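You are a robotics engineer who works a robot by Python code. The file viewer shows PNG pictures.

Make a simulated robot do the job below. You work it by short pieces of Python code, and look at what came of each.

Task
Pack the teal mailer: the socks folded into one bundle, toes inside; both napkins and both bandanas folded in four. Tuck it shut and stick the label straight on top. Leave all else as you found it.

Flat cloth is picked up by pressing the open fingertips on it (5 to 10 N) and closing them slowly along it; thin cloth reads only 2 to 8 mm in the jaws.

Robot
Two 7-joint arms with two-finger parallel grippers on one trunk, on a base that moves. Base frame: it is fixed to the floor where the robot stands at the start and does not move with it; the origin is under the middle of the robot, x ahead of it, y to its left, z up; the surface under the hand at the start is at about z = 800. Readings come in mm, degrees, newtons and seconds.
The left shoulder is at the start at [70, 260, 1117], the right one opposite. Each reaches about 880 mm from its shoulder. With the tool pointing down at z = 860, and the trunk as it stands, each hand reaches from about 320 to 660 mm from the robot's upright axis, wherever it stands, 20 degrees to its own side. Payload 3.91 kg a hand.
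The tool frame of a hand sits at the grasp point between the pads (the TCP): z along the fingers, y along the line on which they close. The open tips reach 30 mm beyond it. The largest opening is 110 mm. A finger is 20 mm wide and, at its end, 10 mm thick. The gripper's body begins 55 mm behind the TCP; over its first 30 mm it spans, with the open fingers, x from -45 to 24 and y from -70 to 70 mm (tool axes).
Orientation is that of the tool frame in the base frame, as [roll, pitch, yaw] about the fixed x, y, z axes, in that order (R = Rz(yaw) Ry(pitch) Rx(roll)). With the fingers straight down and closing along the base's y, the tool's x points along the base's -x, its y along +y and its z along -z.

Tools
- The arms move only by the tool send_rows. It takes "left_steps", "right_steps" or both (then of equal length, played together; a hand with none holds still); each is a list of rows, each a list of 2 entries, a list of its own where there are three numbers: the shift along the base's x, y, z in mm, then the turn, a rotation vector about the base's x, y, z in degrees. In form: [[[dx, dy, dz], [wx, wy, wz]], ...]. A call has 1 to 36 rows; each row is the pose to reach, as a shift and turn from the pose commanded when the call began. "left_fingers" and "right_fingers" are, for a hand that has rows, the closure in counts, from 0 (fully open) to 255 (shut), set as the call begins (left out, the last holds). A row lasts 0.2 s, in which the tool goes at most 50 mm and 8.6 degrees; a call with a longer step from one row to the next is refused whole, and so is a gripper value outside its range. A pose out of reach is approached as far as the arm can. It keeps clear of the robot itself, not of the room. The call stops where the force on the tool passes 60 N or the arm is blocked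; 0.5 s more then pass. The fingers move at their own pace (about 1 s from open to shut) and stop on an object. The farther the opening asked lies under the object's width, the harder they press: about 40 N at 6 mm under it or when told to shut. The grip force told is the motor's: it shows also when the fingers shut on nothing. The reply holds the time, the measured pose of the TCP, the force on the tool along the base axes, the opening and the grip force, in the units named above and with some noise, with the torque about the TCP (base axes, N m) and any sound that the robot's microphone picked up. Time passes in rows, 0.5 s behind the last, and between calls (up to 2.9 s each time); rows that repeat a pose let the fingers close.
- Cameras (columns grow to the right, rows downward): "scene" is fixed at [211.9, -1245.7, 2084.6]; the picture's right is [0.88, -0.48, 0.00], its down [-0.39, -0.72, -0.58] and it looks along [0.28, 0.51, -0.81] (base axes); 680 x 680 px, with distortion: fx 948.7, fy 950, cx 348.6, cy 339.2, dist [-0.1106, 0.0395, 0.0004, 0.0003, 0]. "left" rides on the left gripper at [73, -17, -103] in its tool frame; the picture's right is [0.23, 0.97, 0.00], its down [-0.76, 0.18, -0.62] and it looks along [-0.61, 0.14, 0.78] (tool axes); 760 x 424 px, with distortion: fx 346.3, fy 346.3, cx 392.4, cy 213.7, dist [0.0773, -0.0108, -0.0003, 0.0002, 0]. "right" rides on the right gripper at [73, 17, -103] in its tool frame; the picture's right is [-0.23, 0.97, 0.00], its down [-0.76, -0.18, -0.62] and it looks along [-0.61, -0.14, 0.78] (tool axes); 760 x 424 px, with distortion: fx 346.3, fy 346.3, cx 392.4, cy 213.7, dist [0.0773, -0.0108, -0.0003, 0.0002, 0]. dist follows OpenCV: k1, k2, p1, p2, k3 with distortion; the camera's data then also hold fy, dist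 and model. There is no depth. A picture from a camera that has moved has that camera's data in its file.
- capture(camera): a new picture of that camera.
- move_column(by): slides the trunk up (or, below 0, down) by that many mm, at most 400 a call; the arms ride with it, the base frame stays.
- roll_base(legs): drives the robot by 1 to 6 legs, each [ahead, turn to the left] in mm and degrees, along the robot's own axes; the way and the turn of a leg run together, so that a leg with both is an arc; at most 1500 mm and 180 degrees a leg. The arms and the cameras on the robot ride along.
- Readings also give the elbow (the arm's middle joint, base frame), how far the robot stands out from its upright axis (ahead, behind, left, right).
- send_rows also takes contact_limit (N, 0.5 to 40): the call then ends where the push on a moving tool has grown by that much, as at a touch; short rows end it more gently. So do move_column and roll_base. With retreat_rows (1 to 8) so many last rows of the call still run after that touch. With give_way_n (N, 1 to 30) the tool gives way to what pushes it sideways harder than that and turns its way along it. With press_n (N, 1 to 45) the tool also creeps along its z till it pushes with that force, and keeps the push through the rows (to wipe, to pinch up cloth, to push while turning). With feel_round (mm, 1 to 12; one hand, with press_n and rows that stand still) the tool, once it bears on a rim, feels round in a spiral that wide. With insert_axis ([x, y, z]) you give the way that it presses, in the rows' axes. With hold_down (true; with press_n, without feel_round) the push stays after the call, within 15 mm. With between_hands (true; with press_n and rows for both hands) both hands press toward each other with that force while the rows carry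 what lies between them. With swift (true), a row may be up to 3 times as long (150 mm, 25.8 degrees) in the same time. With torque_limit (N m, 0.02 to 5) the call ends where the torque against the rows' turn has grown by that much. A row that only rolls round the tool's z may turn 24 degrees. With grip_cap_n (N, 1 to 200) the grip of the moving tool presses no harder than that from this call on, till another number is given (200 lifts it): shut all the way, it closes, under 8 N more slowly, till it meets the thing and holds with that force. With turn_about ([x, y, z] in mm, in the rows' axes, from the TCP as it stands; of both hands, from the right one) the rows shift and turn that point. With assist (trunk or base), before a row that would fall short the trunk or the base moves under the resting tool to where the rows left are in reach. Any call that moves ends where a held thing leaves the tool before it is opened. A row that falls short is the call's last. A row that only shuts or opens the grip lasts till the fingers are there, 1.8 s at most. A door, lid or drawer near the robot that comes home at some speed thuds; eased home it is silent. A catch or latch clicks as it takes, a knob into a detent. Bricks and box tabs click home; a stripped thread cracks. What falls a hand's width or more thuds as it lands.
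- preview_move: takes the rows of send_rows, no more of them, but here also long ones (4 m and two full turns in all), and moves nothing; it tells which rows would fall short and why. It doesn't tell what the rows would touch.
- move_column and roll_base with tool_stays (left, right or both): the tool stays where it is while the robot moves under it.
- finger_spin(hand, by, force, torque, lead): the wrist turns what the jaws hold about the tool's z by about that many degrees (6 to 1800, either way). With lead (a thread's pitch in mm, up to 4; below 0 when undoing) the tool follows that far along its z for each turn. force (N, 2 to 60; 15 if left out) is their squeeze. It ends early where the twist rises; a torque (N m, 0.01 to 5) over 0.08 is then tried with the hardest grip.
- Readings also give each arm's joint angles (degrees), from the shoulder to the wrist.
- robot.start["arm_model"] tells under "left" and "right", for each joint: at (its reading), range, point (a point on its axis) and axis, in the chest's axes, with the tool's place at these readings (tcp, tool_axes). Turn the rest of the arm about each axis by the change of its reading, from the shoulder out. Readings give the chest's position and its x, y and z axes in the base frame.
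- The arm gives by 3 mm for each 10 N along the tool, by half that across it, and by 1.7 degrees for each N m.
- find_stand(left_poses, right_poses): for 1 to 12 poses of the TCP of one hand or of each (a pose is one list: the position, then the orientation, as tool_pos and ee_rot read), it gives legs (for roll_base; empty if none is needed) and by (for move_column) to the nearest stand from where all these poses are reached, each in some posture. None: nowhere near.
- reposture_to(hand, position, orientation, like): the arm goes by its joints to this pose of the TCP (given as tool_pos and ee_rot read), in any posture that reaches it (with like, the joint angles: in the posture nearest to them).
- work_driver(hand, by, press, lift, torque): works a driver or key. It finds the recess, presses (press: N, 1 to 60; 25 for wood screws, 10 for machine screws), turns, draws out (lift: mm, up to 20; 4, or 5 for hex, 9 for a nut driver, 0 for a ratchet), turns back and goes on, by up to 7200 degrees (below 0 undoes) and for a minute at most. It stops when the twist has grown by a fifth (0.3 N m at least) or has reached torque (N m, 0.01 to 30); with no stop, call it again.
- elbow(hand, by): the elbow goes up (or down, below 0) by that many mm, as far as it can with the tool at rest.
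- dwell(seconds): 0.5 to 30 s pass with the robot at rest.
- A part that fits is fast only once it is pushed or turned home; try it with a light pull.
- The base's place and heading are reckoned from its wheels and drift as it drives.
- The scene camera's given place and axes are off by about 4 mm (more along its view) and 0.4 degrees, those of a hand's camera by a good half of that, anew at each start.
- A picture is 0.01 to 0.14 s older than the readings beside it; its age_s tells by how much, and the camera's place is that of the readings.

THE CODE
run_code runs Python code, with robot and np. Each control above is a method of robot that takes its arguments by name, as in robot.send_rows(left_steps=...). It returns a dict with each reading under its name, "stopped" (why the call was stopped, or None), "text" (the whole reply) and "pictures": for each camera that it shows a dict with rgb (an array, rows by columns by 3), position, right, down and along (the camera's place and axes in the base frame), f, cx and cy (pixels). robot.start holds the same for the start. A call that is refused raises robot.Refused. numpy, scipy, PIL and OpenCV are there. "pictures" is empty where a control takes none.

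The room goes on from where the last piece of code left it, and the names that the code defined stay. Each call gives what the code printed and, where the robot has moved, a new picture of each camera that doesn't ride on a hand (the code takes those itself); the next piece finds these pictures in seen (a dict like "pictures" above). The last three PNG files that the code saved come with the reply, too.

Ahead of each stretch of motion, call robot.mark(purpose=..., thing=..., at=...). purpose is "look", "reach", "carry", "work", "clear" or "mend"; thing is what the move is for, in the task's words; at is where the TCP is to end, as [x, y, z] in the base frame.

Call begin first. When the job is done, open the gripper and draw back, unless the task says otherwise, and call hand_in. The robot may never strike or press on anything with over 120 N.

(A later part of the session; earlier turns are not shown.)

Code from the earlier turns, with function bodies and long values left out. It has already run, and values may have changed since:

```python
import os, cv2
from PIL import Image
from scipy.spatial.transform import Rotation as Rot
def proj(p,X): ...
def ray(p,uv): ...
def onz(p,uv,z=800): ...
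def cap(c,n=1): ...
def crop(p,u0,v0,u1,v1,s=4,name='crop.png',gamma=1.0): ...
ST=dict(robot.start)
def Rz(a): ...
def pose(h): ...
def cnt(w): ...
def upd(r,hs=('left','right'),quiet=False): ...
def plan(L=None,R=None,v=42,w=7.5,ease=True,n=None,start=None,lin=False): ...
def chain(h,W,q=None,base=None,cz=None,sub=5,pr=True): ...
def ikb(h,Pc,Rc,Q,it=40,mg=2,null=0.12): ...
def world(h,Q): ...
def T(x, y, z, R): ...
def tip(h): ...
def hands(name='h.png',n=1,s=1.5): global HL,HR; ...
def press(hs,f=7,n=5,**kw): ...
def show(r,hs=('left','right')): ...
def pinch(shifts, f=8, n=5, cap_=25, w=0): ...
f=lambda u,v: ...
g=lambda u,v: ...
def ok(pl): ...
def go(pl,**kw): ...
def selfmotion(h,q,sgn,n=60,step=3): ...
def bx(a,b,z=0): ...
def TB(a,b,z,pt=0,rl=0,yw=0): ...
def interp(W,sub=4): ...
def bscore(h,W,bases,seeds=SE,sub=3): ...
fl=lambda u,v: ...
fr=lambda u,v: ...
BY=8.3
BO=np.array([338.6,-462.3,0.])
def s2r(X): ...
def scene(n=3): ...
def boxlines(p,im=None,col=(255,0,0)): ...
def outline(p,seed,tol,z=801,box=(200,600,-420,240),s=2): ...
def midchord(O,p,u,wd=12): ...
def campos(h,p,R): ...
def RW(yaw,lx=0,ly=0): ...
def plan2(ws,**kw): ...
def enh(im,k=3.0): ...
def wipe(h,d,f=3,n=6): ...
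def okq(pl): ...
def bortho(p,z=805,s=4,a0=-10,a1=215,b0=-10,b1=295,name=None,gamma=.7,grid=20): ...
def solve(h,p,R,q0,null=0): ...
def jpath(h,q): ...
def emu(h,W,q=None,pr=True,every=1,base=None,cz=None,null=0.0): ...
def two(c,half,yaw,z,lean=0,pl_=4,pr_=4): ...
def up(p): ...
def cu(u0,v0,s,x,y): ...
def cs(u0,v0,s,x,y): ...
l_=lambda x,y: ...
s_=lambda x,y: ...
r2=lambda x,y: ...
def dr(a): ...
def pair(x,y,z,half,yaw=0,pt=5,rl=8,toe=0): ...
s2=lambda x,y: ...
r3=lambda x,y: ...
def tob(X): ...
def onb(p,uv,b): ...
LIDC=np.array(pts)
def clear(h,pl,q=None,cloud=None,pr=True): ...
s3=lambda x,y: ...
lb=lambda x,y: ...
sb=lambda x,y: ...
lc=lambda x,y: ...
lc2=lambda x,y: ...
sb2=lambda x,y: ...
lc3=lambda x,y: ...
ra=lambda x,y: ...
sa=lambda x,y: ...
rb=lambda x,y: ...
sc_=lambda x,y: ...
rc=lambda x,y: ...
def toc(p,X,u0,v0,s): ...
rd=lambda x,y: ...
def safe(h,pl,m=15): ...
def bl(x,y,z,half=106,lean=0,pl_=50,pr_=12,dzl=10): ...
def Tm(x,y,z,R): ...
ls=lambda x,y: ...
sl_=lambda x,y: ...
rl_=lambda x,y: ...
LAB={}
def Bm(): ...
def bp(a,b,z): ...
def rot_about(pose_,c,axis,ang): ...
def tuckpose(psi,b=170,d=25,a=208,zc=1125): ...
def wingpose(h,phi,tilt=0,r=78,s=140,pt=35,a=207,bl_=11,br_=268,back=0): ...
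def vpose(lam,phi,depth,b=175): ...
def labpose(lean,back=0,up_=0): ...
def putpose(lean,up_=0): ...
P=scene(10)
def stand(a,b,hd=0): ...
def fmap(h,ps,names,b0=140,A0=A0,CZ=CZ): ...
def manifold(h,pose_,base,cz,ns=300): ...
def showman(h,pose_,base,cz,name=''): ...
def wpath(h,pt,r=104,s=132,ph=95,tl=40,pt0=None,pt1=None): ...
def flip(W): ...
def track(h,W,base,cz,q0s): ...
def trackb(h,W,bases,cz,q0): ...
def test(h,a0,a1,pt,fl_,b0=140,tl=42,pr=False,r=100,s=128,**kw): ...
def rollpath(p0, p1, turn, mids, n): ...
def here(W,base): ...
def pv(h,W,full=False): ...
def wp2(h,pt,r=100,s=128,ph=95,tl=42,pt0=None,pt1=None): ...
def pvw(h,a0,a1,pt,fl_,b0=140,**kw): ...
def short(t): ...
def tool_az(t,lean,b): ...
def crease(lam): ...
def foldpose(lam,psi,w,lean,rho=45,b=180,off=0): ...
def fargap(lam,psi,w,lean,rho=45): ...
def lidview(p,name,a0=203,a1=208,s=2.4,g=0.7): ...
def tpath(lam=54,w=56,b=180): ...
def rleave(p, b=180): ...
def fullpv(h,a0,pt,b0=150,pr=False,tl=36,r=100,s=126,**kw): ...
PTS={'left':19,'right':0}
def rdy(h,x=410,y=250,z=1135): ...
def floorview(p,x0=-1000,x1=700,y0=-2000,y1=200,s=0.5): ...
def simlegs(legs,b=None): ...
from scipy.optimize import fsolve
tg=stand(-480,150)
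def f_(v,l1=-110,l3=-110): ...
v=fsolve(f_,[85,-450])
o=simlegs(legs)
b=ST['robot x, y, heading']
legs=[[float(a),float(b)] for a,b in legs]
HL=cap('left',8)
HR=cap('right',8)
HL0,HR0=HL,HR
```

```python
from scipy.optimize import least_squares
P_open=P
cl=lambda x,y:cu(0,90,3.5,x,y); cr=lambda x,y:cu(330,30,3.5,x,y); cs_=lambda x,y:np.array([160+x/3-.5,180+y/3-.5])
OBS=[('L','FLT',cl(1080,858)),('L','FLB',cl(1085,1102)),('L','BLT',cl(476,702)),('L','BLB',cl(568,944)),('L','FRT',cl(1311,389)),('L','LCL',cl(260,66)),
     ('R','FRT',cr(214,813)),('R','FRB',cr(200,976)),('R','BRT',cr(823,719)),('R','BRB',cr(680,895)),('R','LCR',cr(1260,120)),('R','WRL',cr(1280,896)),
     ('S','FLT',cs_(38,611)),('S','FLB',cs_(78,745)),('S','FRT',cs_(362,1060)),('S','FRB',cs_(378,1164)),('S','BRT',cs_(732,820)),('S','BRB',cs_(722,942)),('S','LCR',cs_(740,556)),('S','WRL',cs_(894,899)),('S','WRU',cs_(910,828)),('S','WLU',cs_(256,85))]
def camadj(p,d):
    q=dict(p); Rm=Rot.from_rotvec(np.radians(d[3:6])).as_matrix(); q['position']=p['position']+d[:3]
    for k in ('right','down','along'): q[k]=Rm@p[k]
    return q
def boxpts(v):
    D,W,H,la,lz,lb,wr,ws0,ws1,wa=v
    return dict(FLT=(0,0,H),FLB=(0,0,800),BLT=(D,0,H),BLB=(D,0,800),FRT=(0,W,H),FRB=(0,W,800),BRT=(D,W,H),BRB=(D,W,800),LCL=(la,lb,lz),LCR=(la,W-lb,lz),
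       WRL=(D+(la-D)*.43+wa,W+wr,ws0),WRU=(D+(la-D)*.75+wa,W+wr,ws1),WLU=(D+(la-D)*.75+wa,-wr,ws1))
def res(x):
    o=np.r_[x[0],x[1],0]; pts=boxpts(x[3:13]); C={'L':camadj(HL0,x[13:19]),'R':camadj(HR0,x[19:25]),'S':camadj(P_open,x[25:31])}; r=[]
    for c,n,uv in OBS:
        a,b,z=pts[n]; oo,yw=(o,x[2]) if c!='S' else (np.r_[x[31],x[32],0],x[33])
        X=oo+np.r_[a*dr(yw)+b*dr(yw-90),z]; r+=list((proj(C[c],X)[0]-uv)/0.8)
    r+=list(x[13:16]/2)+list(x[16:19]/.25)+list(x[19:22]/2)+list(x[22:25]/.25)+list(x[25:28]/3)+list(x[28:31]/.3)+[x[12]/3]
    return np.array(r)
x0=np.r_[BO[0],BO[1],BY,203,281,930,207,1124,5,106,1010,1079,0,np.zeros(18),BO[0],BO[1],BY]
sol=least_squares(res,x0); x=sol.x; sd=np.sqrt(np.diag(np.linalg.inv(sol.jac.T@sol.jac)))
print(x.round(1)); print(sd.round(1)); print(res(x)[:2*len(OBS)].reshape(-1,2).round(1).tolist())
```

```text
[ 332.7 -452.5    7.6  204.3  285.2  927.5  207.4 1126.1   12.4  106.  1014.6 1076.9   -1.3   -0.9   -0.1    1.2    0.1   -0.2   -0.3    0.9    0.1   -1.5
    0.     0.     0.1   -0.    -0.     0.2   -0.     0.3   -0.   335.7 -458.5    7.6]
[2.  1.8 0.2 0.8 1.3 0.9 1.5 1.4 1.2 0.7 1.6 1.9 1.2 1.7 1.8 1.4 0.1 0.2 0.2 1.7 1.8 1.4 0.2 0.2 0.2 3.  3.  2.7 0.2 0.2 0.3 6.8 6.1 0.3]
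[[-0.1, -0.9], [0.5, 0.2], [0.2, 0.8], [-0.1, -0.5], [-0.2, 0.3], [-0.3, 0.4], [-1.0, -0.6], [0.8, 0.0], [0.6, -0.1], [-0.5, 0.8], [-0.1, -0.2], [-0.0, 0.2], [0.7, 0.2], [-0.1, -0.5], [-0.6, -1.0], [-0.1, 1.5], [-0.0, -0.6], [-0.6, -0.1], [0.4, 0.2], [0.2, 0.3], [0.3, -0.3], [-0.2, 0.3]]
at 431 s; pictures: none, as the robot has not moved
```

```python
BO_old,BY_old=BO.copy(),BY
def shiftall(BOn,BYn):
    global BO,BY,LAB,LIDC
    Rm=Rz(BYn-BY); f=lambda X:(np.array(X)-BO*[1,1,0])@Rm.T+np.array(BOn)*[1,1,0]
    LAB={k:f(v) for k,v in LAB.items()}; LIDC=f(LIDC); BO=np.array([BOn[0],BOn[1],0.]); BY=BYn
CAL={'left':x[13:19].copy(),'right':x[19:25].copy()}
# scene camera into the present robot frame
_S=camadj(P_open,x[25:31]); _R=Rz(x[2]-x[33]); SCN={'position':_R@(_S['position']-[x[31],x[32],0])+[x[0],x[1],0],**{k:_R@_S[k] for k in ('right','down','along')}}
def scene(n=3):
    p=cap('scene',n); p.update(SCN); return p
shiftall([x[0],x[1]],x[2])
Lc,Rc2=camadj(HL0,CAL['left']),camadj(HR0,CAL['right']); P_open2=dict(P_open,**SCN)
def onplane(p,uv,p0,n):
    d=ray(p,uv); t=((p0-p['position'])@n)/(d@n); return p['position']+d*t[:,None]
nl=np.r_[dr(BY),-0.025]; pl0=bx(201.8,0,929)
print('L crease',tob(onplane(Lc,[cl(300,170),cl(380,360),cl(470,570),cl(268,97)],pl0,nl)).round(1))
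print('R crease',tob(onplane(Rc2,[cr(1150,250),cr(1000,440),cr(870,610),cr(1240,155)],pl0,nl)).round(1))
print('hinge',tob(onplane(Lc,[cl(560,630),cl(900,350)],pl0,nl)).round(1),tob(onplane(Rc2,[cr(620,430),cr(770,660)],pl0,nl)).round(1))
print('inner edges',tob(onz(Lc,[cl(620,710),cl(1000,815)],927.5)).round(1),tob(onz(Rc2,[cr(400,765),cr(590,733)],927.5)).round(1))
print('tuck corners',tob(onplane(P_open2,[cs_(386,85),cs_(388,165),cs_(737,450),cs_(734,545),cs_(450,122),cs_(690,385),cs_(450,240),cs_(680,490)],pl0,nl)).round(1))
print(tob(list(ST['robot x, y, heading'][:2])+[0]),{k:tob(v).round() for k,v in LAB.items()})
```

```text
Traceback (most recent call last):
  File "code186", line 11, in <module>
    shiftall([x[0],x[1]],x[2])
    ~~~~~~~~^^^^^^^^^^^^^^^^^^
  File "code186", line 5, in shiftall
    LAB={k:f(v) for k,v in LAB.items()}; LIDC=f(LIDC); BO=np.array([BOn[0],BOn[1],0.]); BY=BYn
           ~^^^
  File "code186", line 4, in <lambda>
    Rm=Rz(BYn-BY); f=lambda X:(np.array(X)-BO*[1,1,0])@Rm.T+np.array(BOn)*[1,1,0]
                                                            ~~~~~~~~~~~~~^~~~~~~~
ValueError: operands could not be broadcast together with shapes (2,) (3,)
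at 431 s; pictures: none, as the robot has not moved
```

```python
shiftall([x[0],x[1],0],x[2])
Lc,Rc2=camadj(HL0,CAL['left']),camadj(HR0,CAL['right']); P_open2=dict(P_open,**SCN)
def onplane(p,uv,p0,n):
    d=ray(p,uv); t=((p0-p['position'])@n)/(d@n); return p['position']+d*t[:,None]
nl=np.r_[dr(BY),-0.025]; pl0=bx(201.8,0,929)
print('L crease',tob(onplane(Lc,[cl(300,170),cl(380,360),cl(470,570),cl(268,97)],pl0,nl)).round(1))
print('R crease',tob(onplane(Rc2,[cr(1150,250),cr(1000,440),cr(870,610),cr(1240,155)],pl0,nl)).round(1))
print('hinge',tob(onplane(Lc,[cl(560,630),cl(900,350)],pl0,nl)).round(1),tob(onplane(Rc2,[cr(620,430),cr(770,660)],pl0,nl)).round(1))
print('inner edges',tob(onz(Lc,[cl(620,710),cl(1000,815)],927.5)).round(1),tob(onz(Rc2,[cr(400,765),cr(590,733)],927.5)).round(1))
print('tuck corners',tob(onplane(P_open2,[cs_(386,85),cs_(388,165),cs_(737,450),cs_(734,545),cs_(450,122),cs_(690,385),cs_(450,240),cs_(680,490)],pl0,nl)).round(1))
print(tob(list(ST['robot x, y, heading'][:2])+[0]),{k:tob(v).round() for k,v in LAB.items()})
```

```text
L crease [[ 206.1   10.5 1101. ]
 [ 204.8   10.4 1047. ]
 [ 202.9   11.5  972.3]
 [ 206.6   10.5 1119.2]]
R crease [[ 206.   272.7 1096.4]
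 [ 204.6  273.9 1040.9]
 [ 202.9  276.   973.8]
 [ 206.6  274.7 1119.9]]
hinge [[201.8  32.2 929.5]
 [201.7 249.7 923.5]] [[201.7 140.2 926.1]
 [201.7 258.8 926.1]]
inner edges [[161.    9.3 927.5]
 [ 29.4   7.6 927.5]] [[ 63.  278.  927.5]
 [128.4 277.2 927.5]]
tuck corners [[ 208.1   15.2 1179.9]
 [ 206.8   13.7 1127.3]
 [ 208.3  264.4 1189.3]
 [ 206.8  268.7 1129.9]
 [ 208.6   65.5 1200.3]
 [ 208.5  233.2 1197.5]
 [ 206.7   63.3 1123.1]
 [ 206.7  232.4 1126.7]]
[-471.9  160.3    0. ] {'NL': array([450.,   6., 878.]), 'NR': array([458.,  82., 878.]), 'FL': array([563.,  -6., 880.]), 'dNL': array([481., -17., 877.]), 'dFL': array([585., -28., 879.]), 'dNLb': array([483., -16., 804.]), 'bar': array([474.,  -8., 876.])}
at 431 s; pictures: none, as the robot has not moved
```

```python
HA,HZ,LL=202.8,927.,198.; LAM0=91.2; WB={'left':10.5,'right':274.5}; WS={'left':126,'right':128}; WR_=100
def wing(h,phi,lam=None,back=0,dl=(0,0,0)):
    lam=LAM0 if lam is None else lam
    p=wingpose(h,phi,90-lam,WR_,WS[h],PTS[h],a=HA,bl_=WB['left'],br_=WB['right'],back=back); return p
def appr(h):
    p=wing(h,0,back=58); q=wing(h,0,back=30); m=(p[0]-Bm()[:,0]*70+[0,0,8],p[1])
    return [m,p,q,wing(h,0)]
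plA=plan(L=appr('left'),R=appr('right'),v=40); print(len(plA['left']),okq(plA))
for h in plA: clear(h,plA); 
for h in ('left','right'):
    W=appr(h)+[wing(h,x_) for x_ in np.linspace(0,95,9)[1:]]+[wing(h,95,l) for l in np.linspace(LAM0,54,7)[1:]]
    print(h,short(pv(h,W)))
    emu(h,interp([pose(h)]+W,3),every=6)
print(tob(np.array([p+30*R[:,2] for p,R in plA['left']])).round().tolist())
```

```text
10 OK
left clear fore,wrist,neck,body,cam [125.  75.  60.  49.  99.] err 0.0
right clear fore,wrist,neck,body,cam [ 77.  53.  55.  33. 102.] err 0.0
left 14,15 j5, 7 6/2
1 [  98   54 -104  129  -63    4   74    0   94  -76 1452]
7 [  93   12 -125   34  -63   48   29    0  267 -283 1429]
13 [  87    9 -125   30  -58   46   30    0  271 -301 1390]
19 [  83   28  -95   66  -65    8   60    0  220 -195 1379]
25 [  79   32  -89   85  -66  -10   95    0  203 -175 1362]
31 [  78   27  -87   93  -74  -23  131    0  220 -203 1353]
37 [  79   16  -89   90  -83  -28  164    0  253 -267 1353]
43 [  71   19  -88  102  -84  -48  172    4  233 -250 1305]
49 [  59   20  -86  107  -84  -72  172    1  198 -249 1236]
55 [  69   15 -121  107  -49  -84  172    0  230 -270 1278]
right 15,16,17,18 j5, 7 14/4
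1 [  108    38  -116   131   -70     1    90     0   338 -1071  1510]
7 [  99   12 -126   52  -68   29   45    0  379 -902 1466]
13 [  93   11 -127   48  -64   27   45    0  381 -896 1427]
19 [  93   19 -115   65  -69   13   74    0  381 -942 1428]
25 [  91   21 -108   75  -74    6  105    0  380 -955 1419]
31 [  88   19 -103   78  -77    2  134    0  380 -942 1407]
37 [  86   14  -99   76  -80    0  160    0  381 -910 1397]
43 [  78   19  -91   94  -83  -23  172    0  373 -944 1348]
49 [  66   23  -84  103  -84  -45  172   13  349 -972 1280]
55 [  53   22  -81  107  -84  -70  172    6  311 -977 1213]
[[-53.0, -105.0, 1133.0], [-15.0, -106.0, 1130.0], [22.0, -107.0, 1127.0], [60.0, -107.0, 1123.0], [98.0, -108.0, 1120.0], [135.0, -108.0, 1116.0], [173.0, -109.0, 1113.0], [207.0, -108.0, 1105.0], [206.0, -95.0, 1069.0], [205.0, -90.0, 1053.0]]
at 431 s; pictures: scene
```

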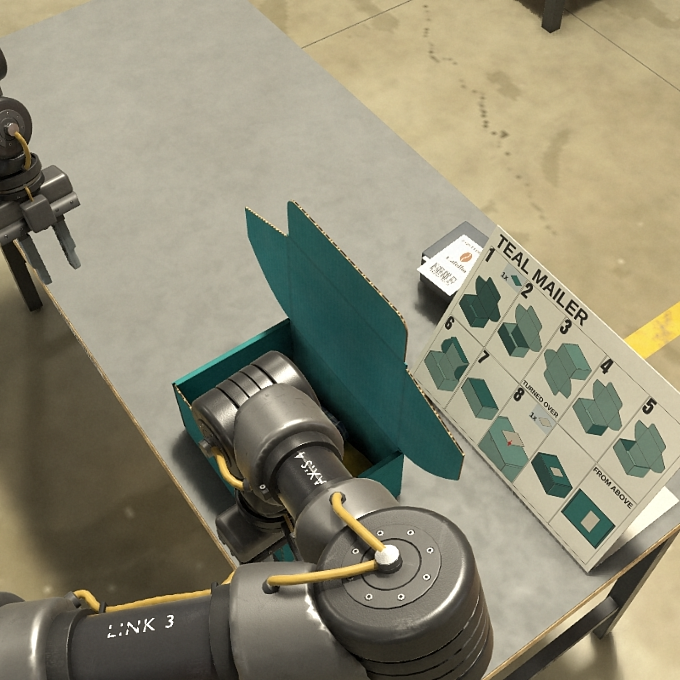

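```python
def cat(*pls): return {h:sum([p[h] for p in pls],[]) for h in pls[0]}
def ends(pl): return {h:pl[h][-1] for h in pl}
p1=plan(L=appr('left')[:2],R=appr('right')[:2],v=42)
p2=plan(L=[wing('left',0)],R=[wing('right',0)],v=20,start=ends(p1))
plA=cat(p1,p2); print(len(plA['left']))
robot.mark(purpose='reach',thing="the mailer's side flaps",at=np.round(wing('right',0)[0]).tolist())
go(plA); hands(n=3)
```

```text
12
  left [ 523.6 -327.3 1081.1] [-178.6   19.    98.3] F [-0.1  0.1  0.6] w 32.0 g 0.1 q [  88   11 -124   32  -58   45   31]
  right [ 585.9 -797.  1084.5] [178.8   0.  -82.4] F [-0.1 -0.5  0.5] w 32.0 g 0.2 q [  93   10 -128   48  -64   27   46]
  t 433.4 stopped None |
at 433 s; pictures: scene, h.png
```

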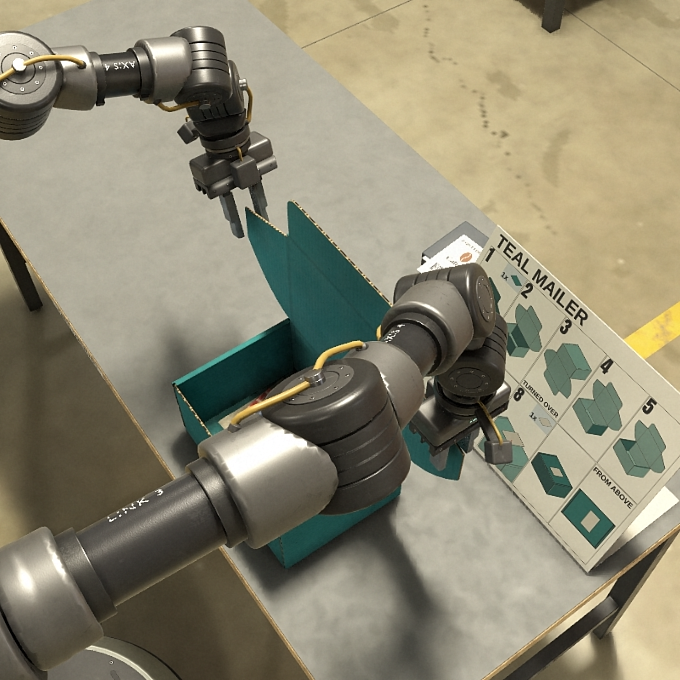

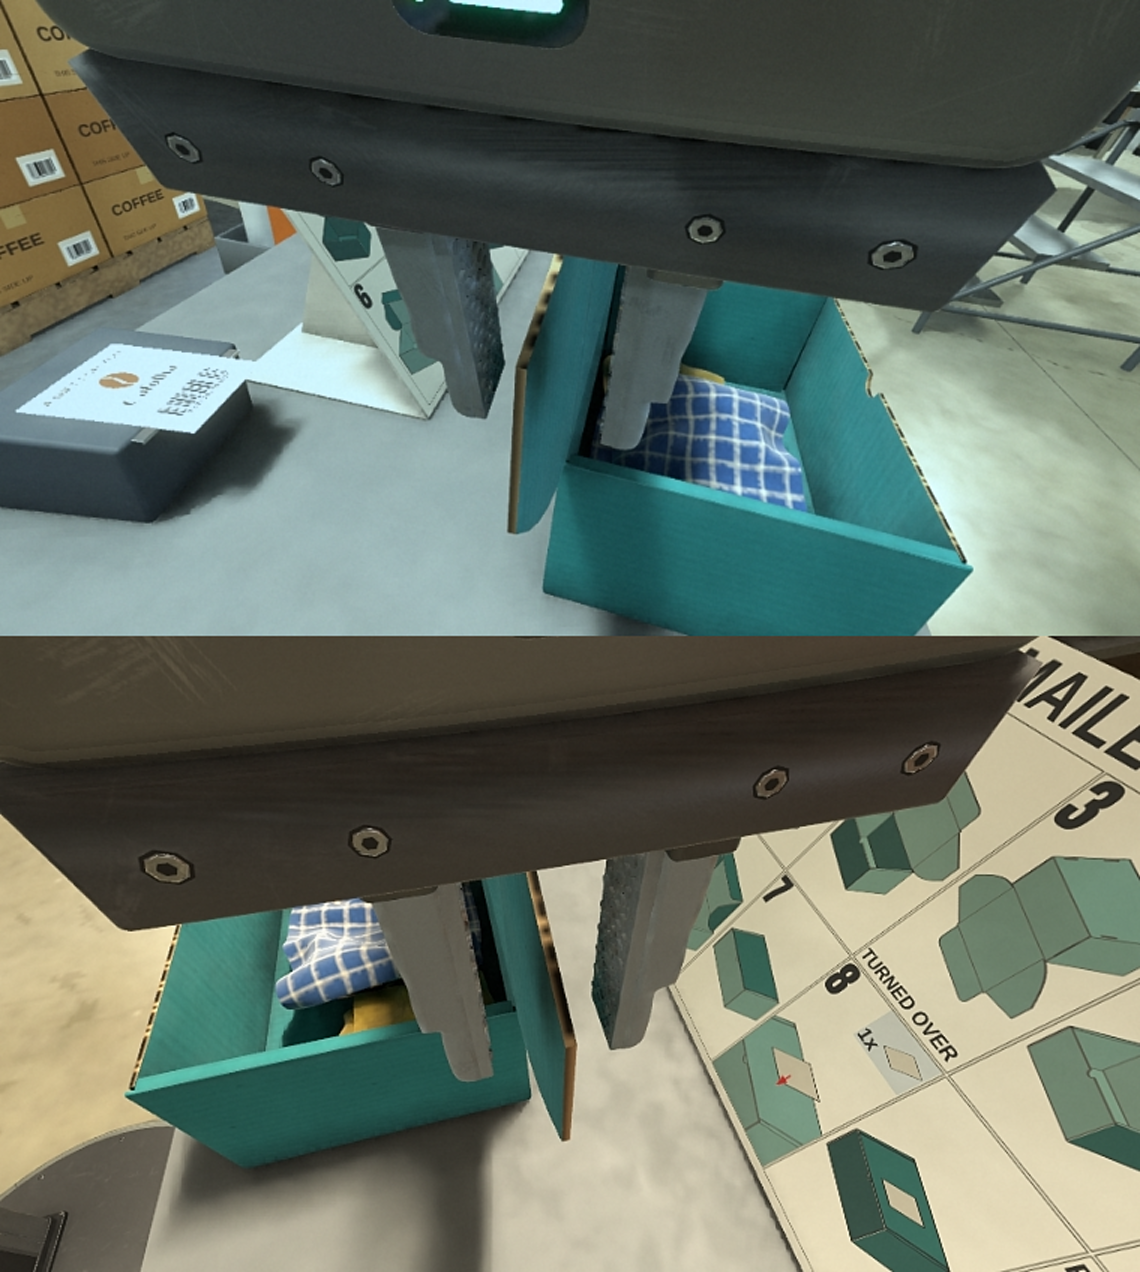

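```python
HL=cap('left',8);HR=cap('right',8); HL1,HR1=HL,HR
crop(up(HL),290,150,670,424,4,'a.png',0.7); crop(up(HR),60,140,440,370,4,'b.png',0.7); crop(up(HL),0,190,200,360,6,'c.png',1.2)
```

```text
at 433 s; pictures: a.png, b.png, c.png
```

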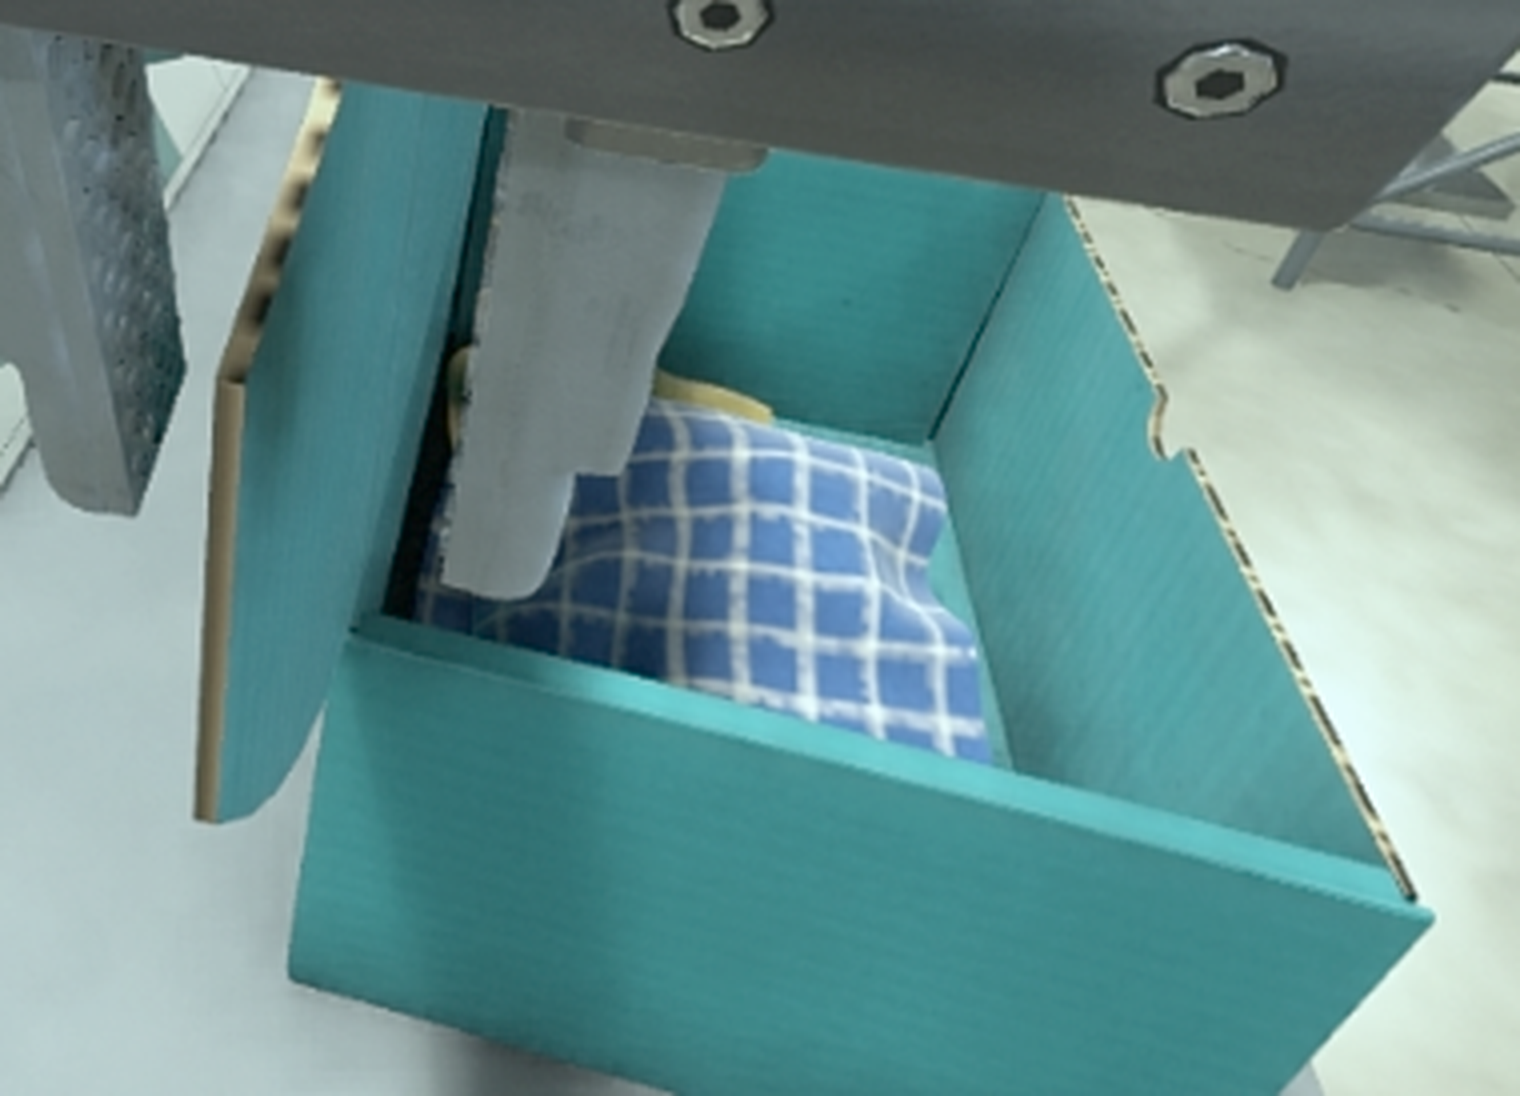

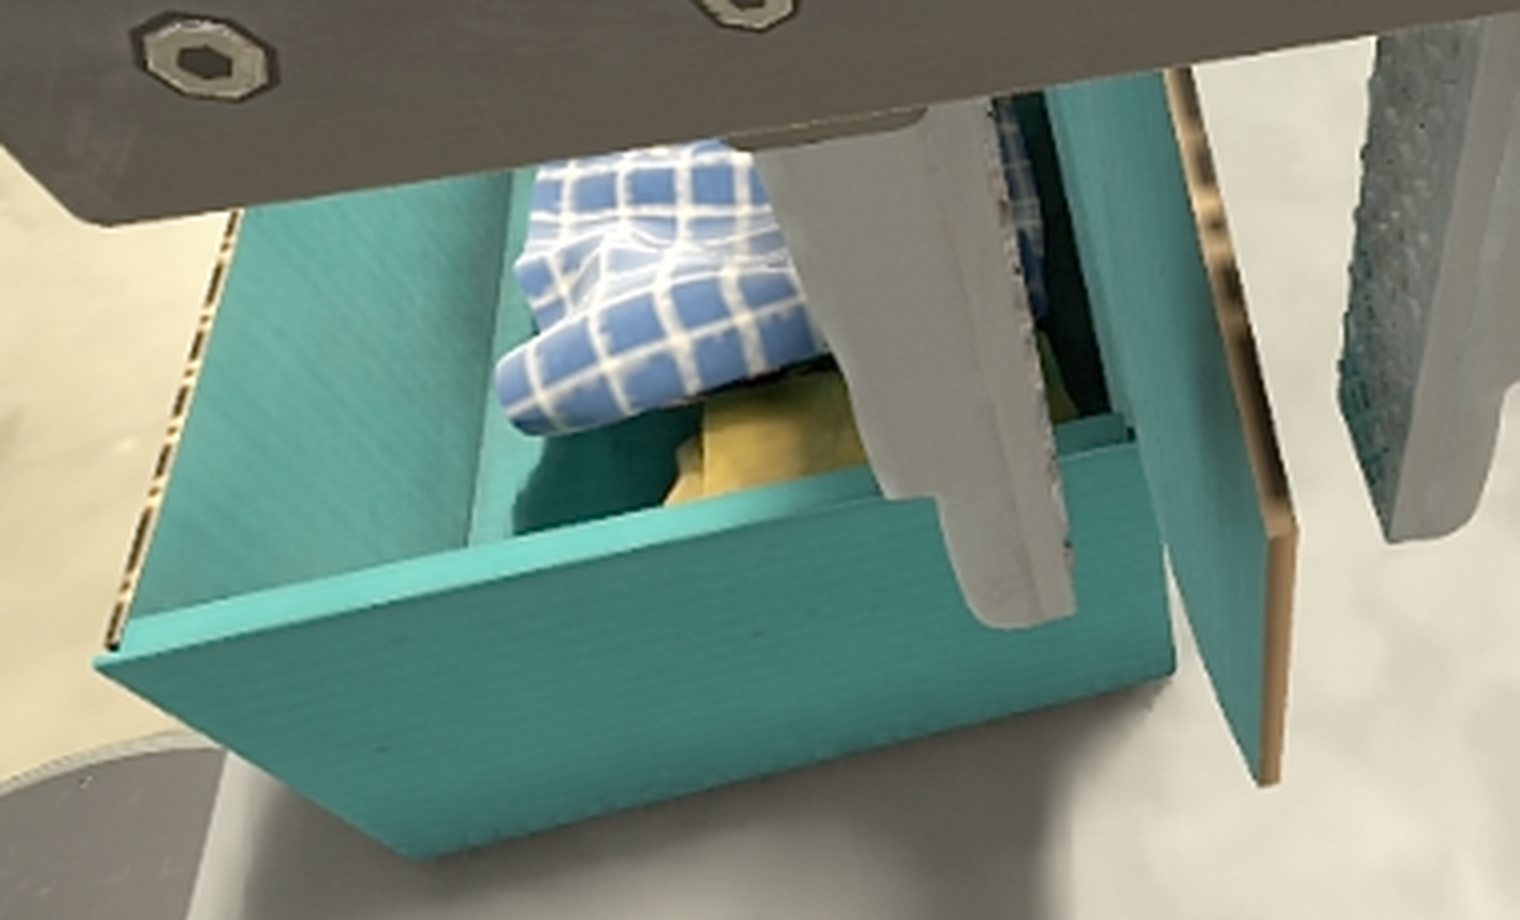

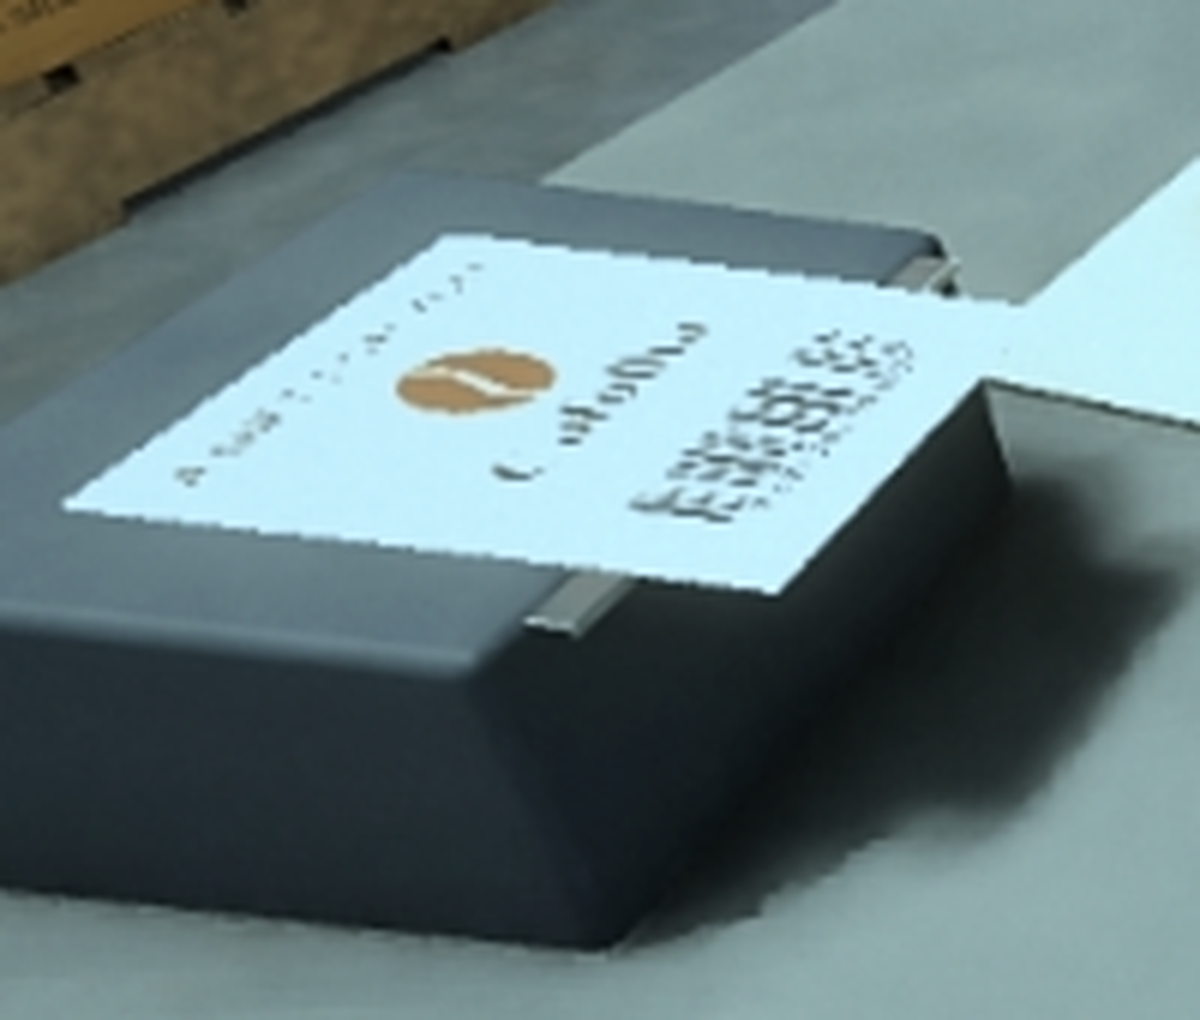

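```python
PL1={'left':pose('left'),'right':pose('right')}
def camtool(p,d):
    # correction given in the camera's own axes
    q=dict(p); A=np.array([p['right'],p['down'],p['along']]).T; Rm=A@Rot.from_rotvec(np.radians(d[3:6])).as_matrix()@A.T; q['position']=p['position']+A@d[:3]
    for k in ('right','down','along'): q[k]=Rm@p[k]
    return q
c1=lambda x,y:cu(290,150,4,x,y); c2=lambda x,y:cu(60,140,4,x,y)
OBS2=OBS+[('L1','FLT',c1(1434,918)),('L1','BLT',c1(342,646)),('L1','BLB',c1(289,978)),('L1','WLU',c1(231,382)),('L1','WLL',c1(206,821)),
  ('R1','FRT',c2(93,664)),('R1','FRB',c2(415,861)),('R1','BRB',c2(1176,672)),('R1','WRU',c2(1283,533)),('R1','WRL',c2(1269,785))]
FT=[('L1',(10,16,30),c1(137,515)),('L1',(-10,16,30),c1(186,368)),('L1',(10,-16,30),c1(442,585)),('R1',(10,-16,30),c2(1392,543)),('R1',(-10,-16,30),c2(1338,398)),('R1',(10,16,30),c2(1074,612))]
for c,t,uv in FT:
    h='left' if c[0]=='L' else 'right'; print(proj(HL1 if h=='left' else HR1,PL1[h][0]+PL1[h][1]@t)[0].round(1),uv.round(1))
def boxpts(v):
    D,W,H,la,lz,lb,wr,ws0,ws1,wa,wb=v
    return dict(FLT=(0,0,H),FLB=(0,0,800),BLT=(D,0,H),BLB=(D,0,800),FRT=(0,W,H),FRB=(0,W,800),BRT=(D,W,H),BRB=(D,W,800),LCL=(la,lb,lz),LCR=(la,W-lb,lz),
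       WRL=(D+(la-D)*.43+wa,W+wr,ws0),WRU=(D+(la-D)*.75+wa,W+wr,ws1),WLU=(D+(la-D)*.75+wb,-wr,ws1),WLL=(D+(la-D)*.43+wb,-wr,ws0))
def res(x):
    o=np.r_[x[0],x[1],0]; pts=boxpts(np.r_[x[3:13],x[34]]); C={'L':camtool(HL0,x[13:19]),'R':camtool(HR0,x[19:25]),'L1':camtool(HL1,x[13:19]),'R1':camtool(HR1,x[19:25]),'S':camadj(P_open,x[25:31])}; r=[]
    for c,n,uv in OBS2:
        a,b,z=pts[n]; oo,yw=(o,x[2]) if c!='S' else (np.r_[x[31],x[32],0],x[33])
        X=oo+np.r_[a*dr(yw)+b*dr(yw-90),z]; r+=list((proj(C[c],X)[0]-uv)/(0.8 if n[0]!='W' or len(c)==1 else 1.5))
    for c,t,uv in FT:
        h='left' if c[0]=='L' else 'right'; r+=list((proj(C[c],PL1[h][0]+PL1[h][1]@t)[0]-uv)/2.)
    r+=list(x[13:16]/2)+list(x[16:19]/.25)+list(x[19:22]/2)+list(x[22:25]/.25)+list(x[25:28]/3)+list(x[28:31]/.3)+[x[12]/6,x[34]/6]
    return np.array(r)
x0=np.r_[x[:13],np.zeros(18),x[31:34],0]
sol=least_squares(res,x0); x2=sol.x; sd=np.sqrt(np.diag(np.linalg.inv(sol.jac.T@sol.jac)))
print(x2.round(1)); print(sd.round(1)); print(res(x2)[:2*len(OBS2)+12].reshape(-1,2).round(1).tolist())
```

```text
[433.9 146.3] [435.2 144.8]
[420.7 184.9] [423.  181.5]
[358.9 130.1] [359.  127.2]
[349.3 146. ] [351.5 147.8]
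[362.5 184.5] [365. 184.]
[423.8 129.9] [431.  130.5]
[ 334.  -452.1    7.7  204.3  286.6  927.   207.7 1125.9   12.5  106.2 1013.6 1076.7   -1.4   -0.7    1.4   -1.1    0.     0.     0.2   -1.3   -0.8    2.1
   -0.    -0.2    0.1   -0.    -0.     1.7    0.1    0.3    0.   334.7 -455.     7.8    2.2]
[0.8 0.8 0.1 0.5 1.  0.6 1.2 0.9 1.  0.6 1.1 0.9 1.  0.6 0.6 1.  0.1 0.1 0.1 0.6 0.6 0.8 0.1 0.1 0.1 3.  3.  2.5 0.2 0.2 0.3 6.5 5.1 0.3 1. ]
[[0.5, -1.5], [1.1, 0.2], [0.1, 0.4], [0.0, -0.3], [-0.3, 0.2], [-0.4, -0.2], [-1.3, -1.7], [0.7, -0.8], [1.1, -0.1], [-0.2, 1.0], [-0.3, 0.0], [-0.2, -0.2], [0.2, 0.7], [-0.6, -0.3], [-0.2, -0.6], [0.4, 1.7], [-0.3, -0.5], [-0.7, -0.2], [0.0, 0.1], [0.0, 0.4], [0.2, -0.7], [1.0, -0.6], [-0.5, -0.1], [0.3, 2.6], [-0.0, -0.2], [-0.4, -0.5], [-0.0, -0.2], [-0.4, -0.5], [0.3, 0.7], [0.2, 0.9], [0.3, 0.0], [0.2, 0.5], [-0.2, -0.6], [-0.6, 0.3], [0.7, 0.2], [0.7, -0.5], [0.5, 0.8], [-1.3, -0.1]]
at 433 s; pictures: none, as the robot has not moved
```

```python
CAL={'left':x2[13:19].copy(),'right':x2[19:25].copy()}
_S=camadj(P_open,x2[25:31]); _R=Rz(x2[2]-x2[33]); SCN={'position':_R@(_S['position']-[x2[31],x2[32],0])+[x2[0],x2[1],0],**{k:_R@_S[k] for k in ('right','down','along')}}
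shiftall([x2[0],x2[1],0],x2[2]); WB={'left':11.5,'right':275.}; LAM0=91.3
def hc(h,n=4): return camtool(cap(h,n),CAL[h])
robot.mark(purpose='reach',thing="the mailer's side flaps",at=np.round(wing('right',0)[0]).tolist())
pl={h:[wing(h,0)]*4 for h in ('left','right')}
r=go(pl,lw=0,rw=0,grip_cap_n=12); print(r['left_ft_torque'],r['right_ft_torque'])
hands()
```

```text
left [ 526.1 -328.2 1081.7] [-178.5   19.    97.8] F [-0.2  0.   0.2] w 14.5 g 0.0 q [  88   10 -126   30  -57   47   31]
  right [ 589.4 -795.9 1084.9] [178.7   0.  -82.4] F [-0.2 -0.2  0.1] w 13.5 g 0.0 q [  93    9 -128   46  -64   28   45]
  t 434.9 stopped None | 
[0.0, -0.03, 0.0] [0.04, -0.02, 0.0]
at 436 s; pictures: scene, h.png
```

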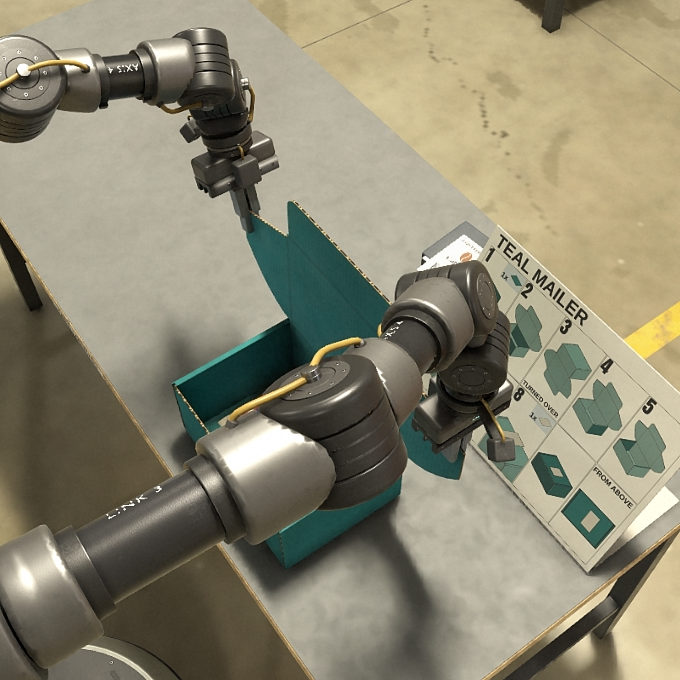

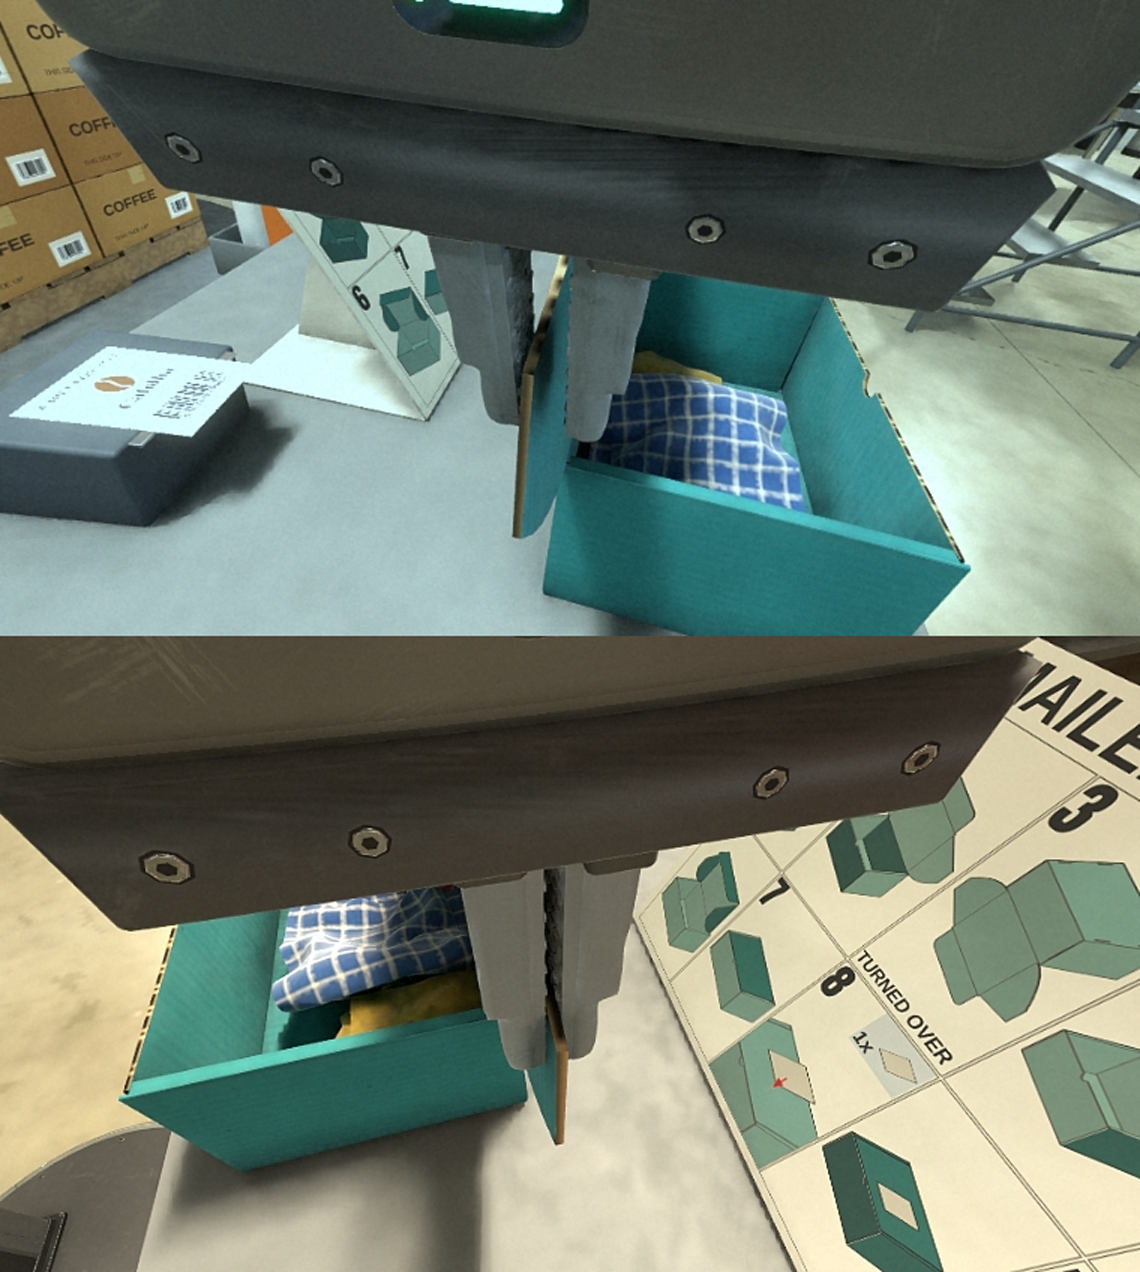

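```python
r=upd(robot.capture(camera='left'))
if max(r['left_gripper_width'],r['right_gripper_width'])<5 and min(r['left_grip_force'],r['right_grip_force'])>5:
    ph=np.linspace(0,50,8)[1:]
    pl=plan(L=[wing('left',x_) for x_ in ph],R=[wing('right',x_) for x_ in ph],w=5.5)
    robot.mark(purpose='work',thing="the mailer's side flaps",at=np.round(wing('right',95)[0]).tolist())
    r=go(pl); print(r['left_ft_torque'],r['right_ft_torque'])
hands()
```

```text
Traceback (most recent call last):
  File "code193", line 1, in <module>
    r=upd(robot.capture(camera='left'))
  File "code4", line 21, in upd
    if not quiet: show(r,hs)
                  ~~~~^^^^^^
  File "code16", line 6, in show
    print(' ',h,np.array(r[h+'_tool_pos']),np.array(r[h+'_ee_rot']),'F',np.array(r[h+'_contact_force']),'w',r[h+'_gripper_width'],'g',r[h+'_grip_force'],'q',np.round(r[h+'_joint angles']).astype(int))
                         ~^^^^^^^^^^^^^^^
KeyError: 'left_tool_pos'
at 436 s; pictures: none, as the robot has not moved
```

```python
hands(n=2)
```

```text
at 436 s; pictures: h.png
```

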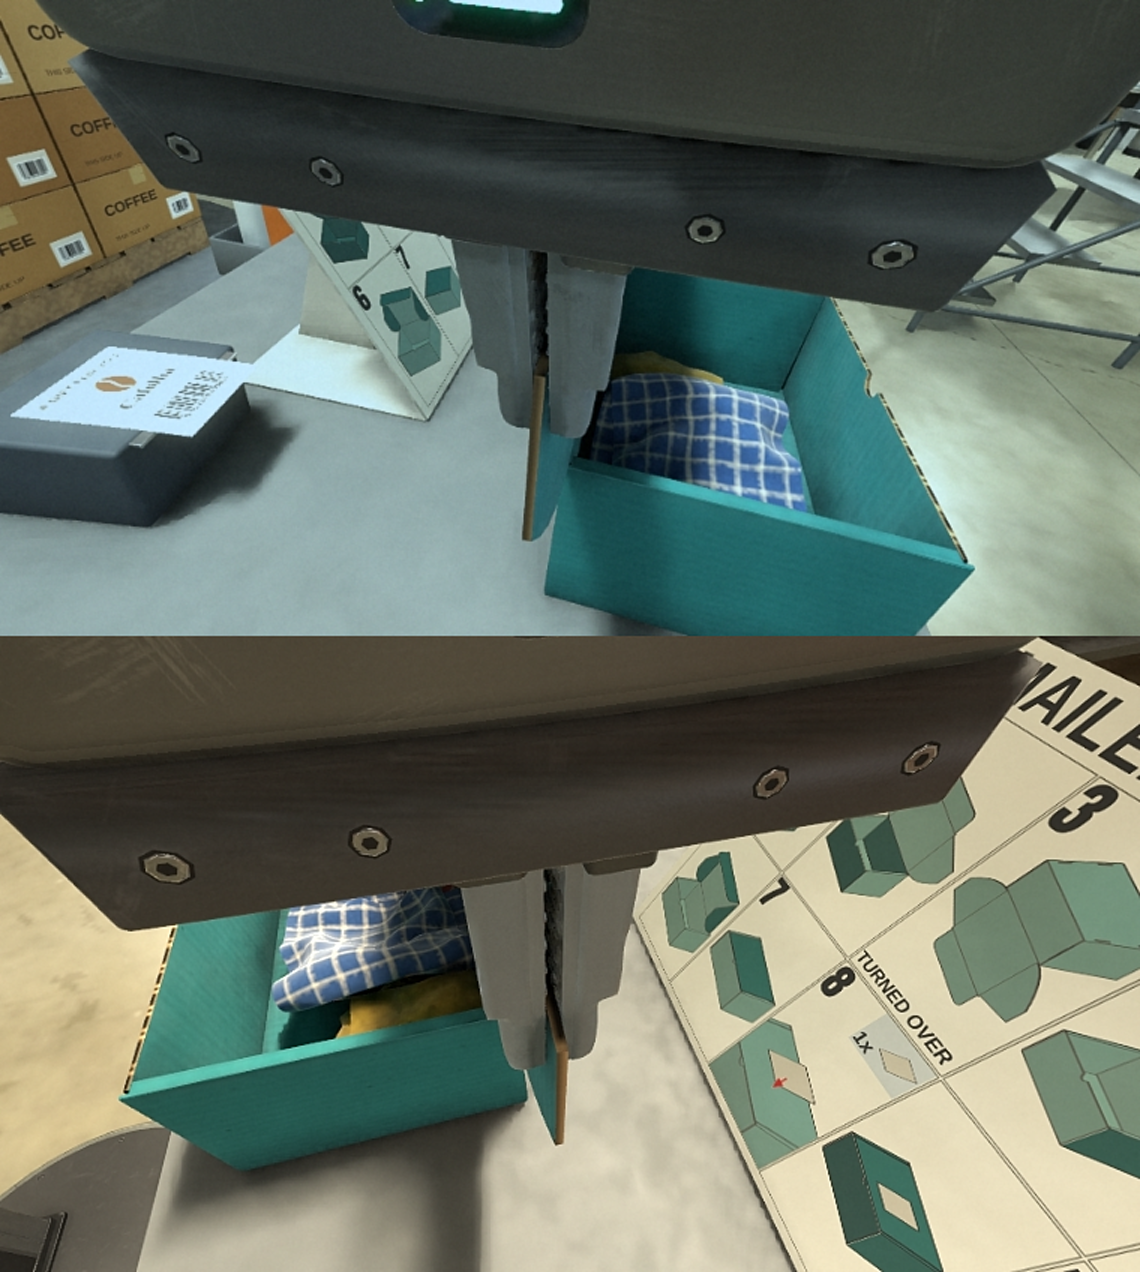

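```python
ph=np.linspace(0,50,8)[1:]
pl=plan(L=[wing('left',x_) for x_ in ph],R=[wing('right',x_) for x_ in ph],w=5.5)
robot.mark(purpose='work',thing="the mailer's side flaps",at=np.round(wing('right',95)[0]).tolist())
r=go(pl); print(r['left_ft_torque'],r['right_ft_torque'])
hands()
```

```text
left [ 447.3 -376.3 1083.3] [-179.4   17.9  147.8] F [0.4 1.  1.6] w 2.6 g 13.0 q [ 81  32 -92  88 -65 -10 100]
  right [ 507.6 -771.7 1087. ] [ 179.4   -0.9 -132.1] F [ 0.  -0.9 -0.5] w 2.6 g 13.2 q [  93   19 -113   76  -70    9  110]
  t 438.3 stopped None | 
[-0.01, 0.07, -0.11] [0.04, -0.07, 0.14]
at 438 s; pictures: scene, h.png
```

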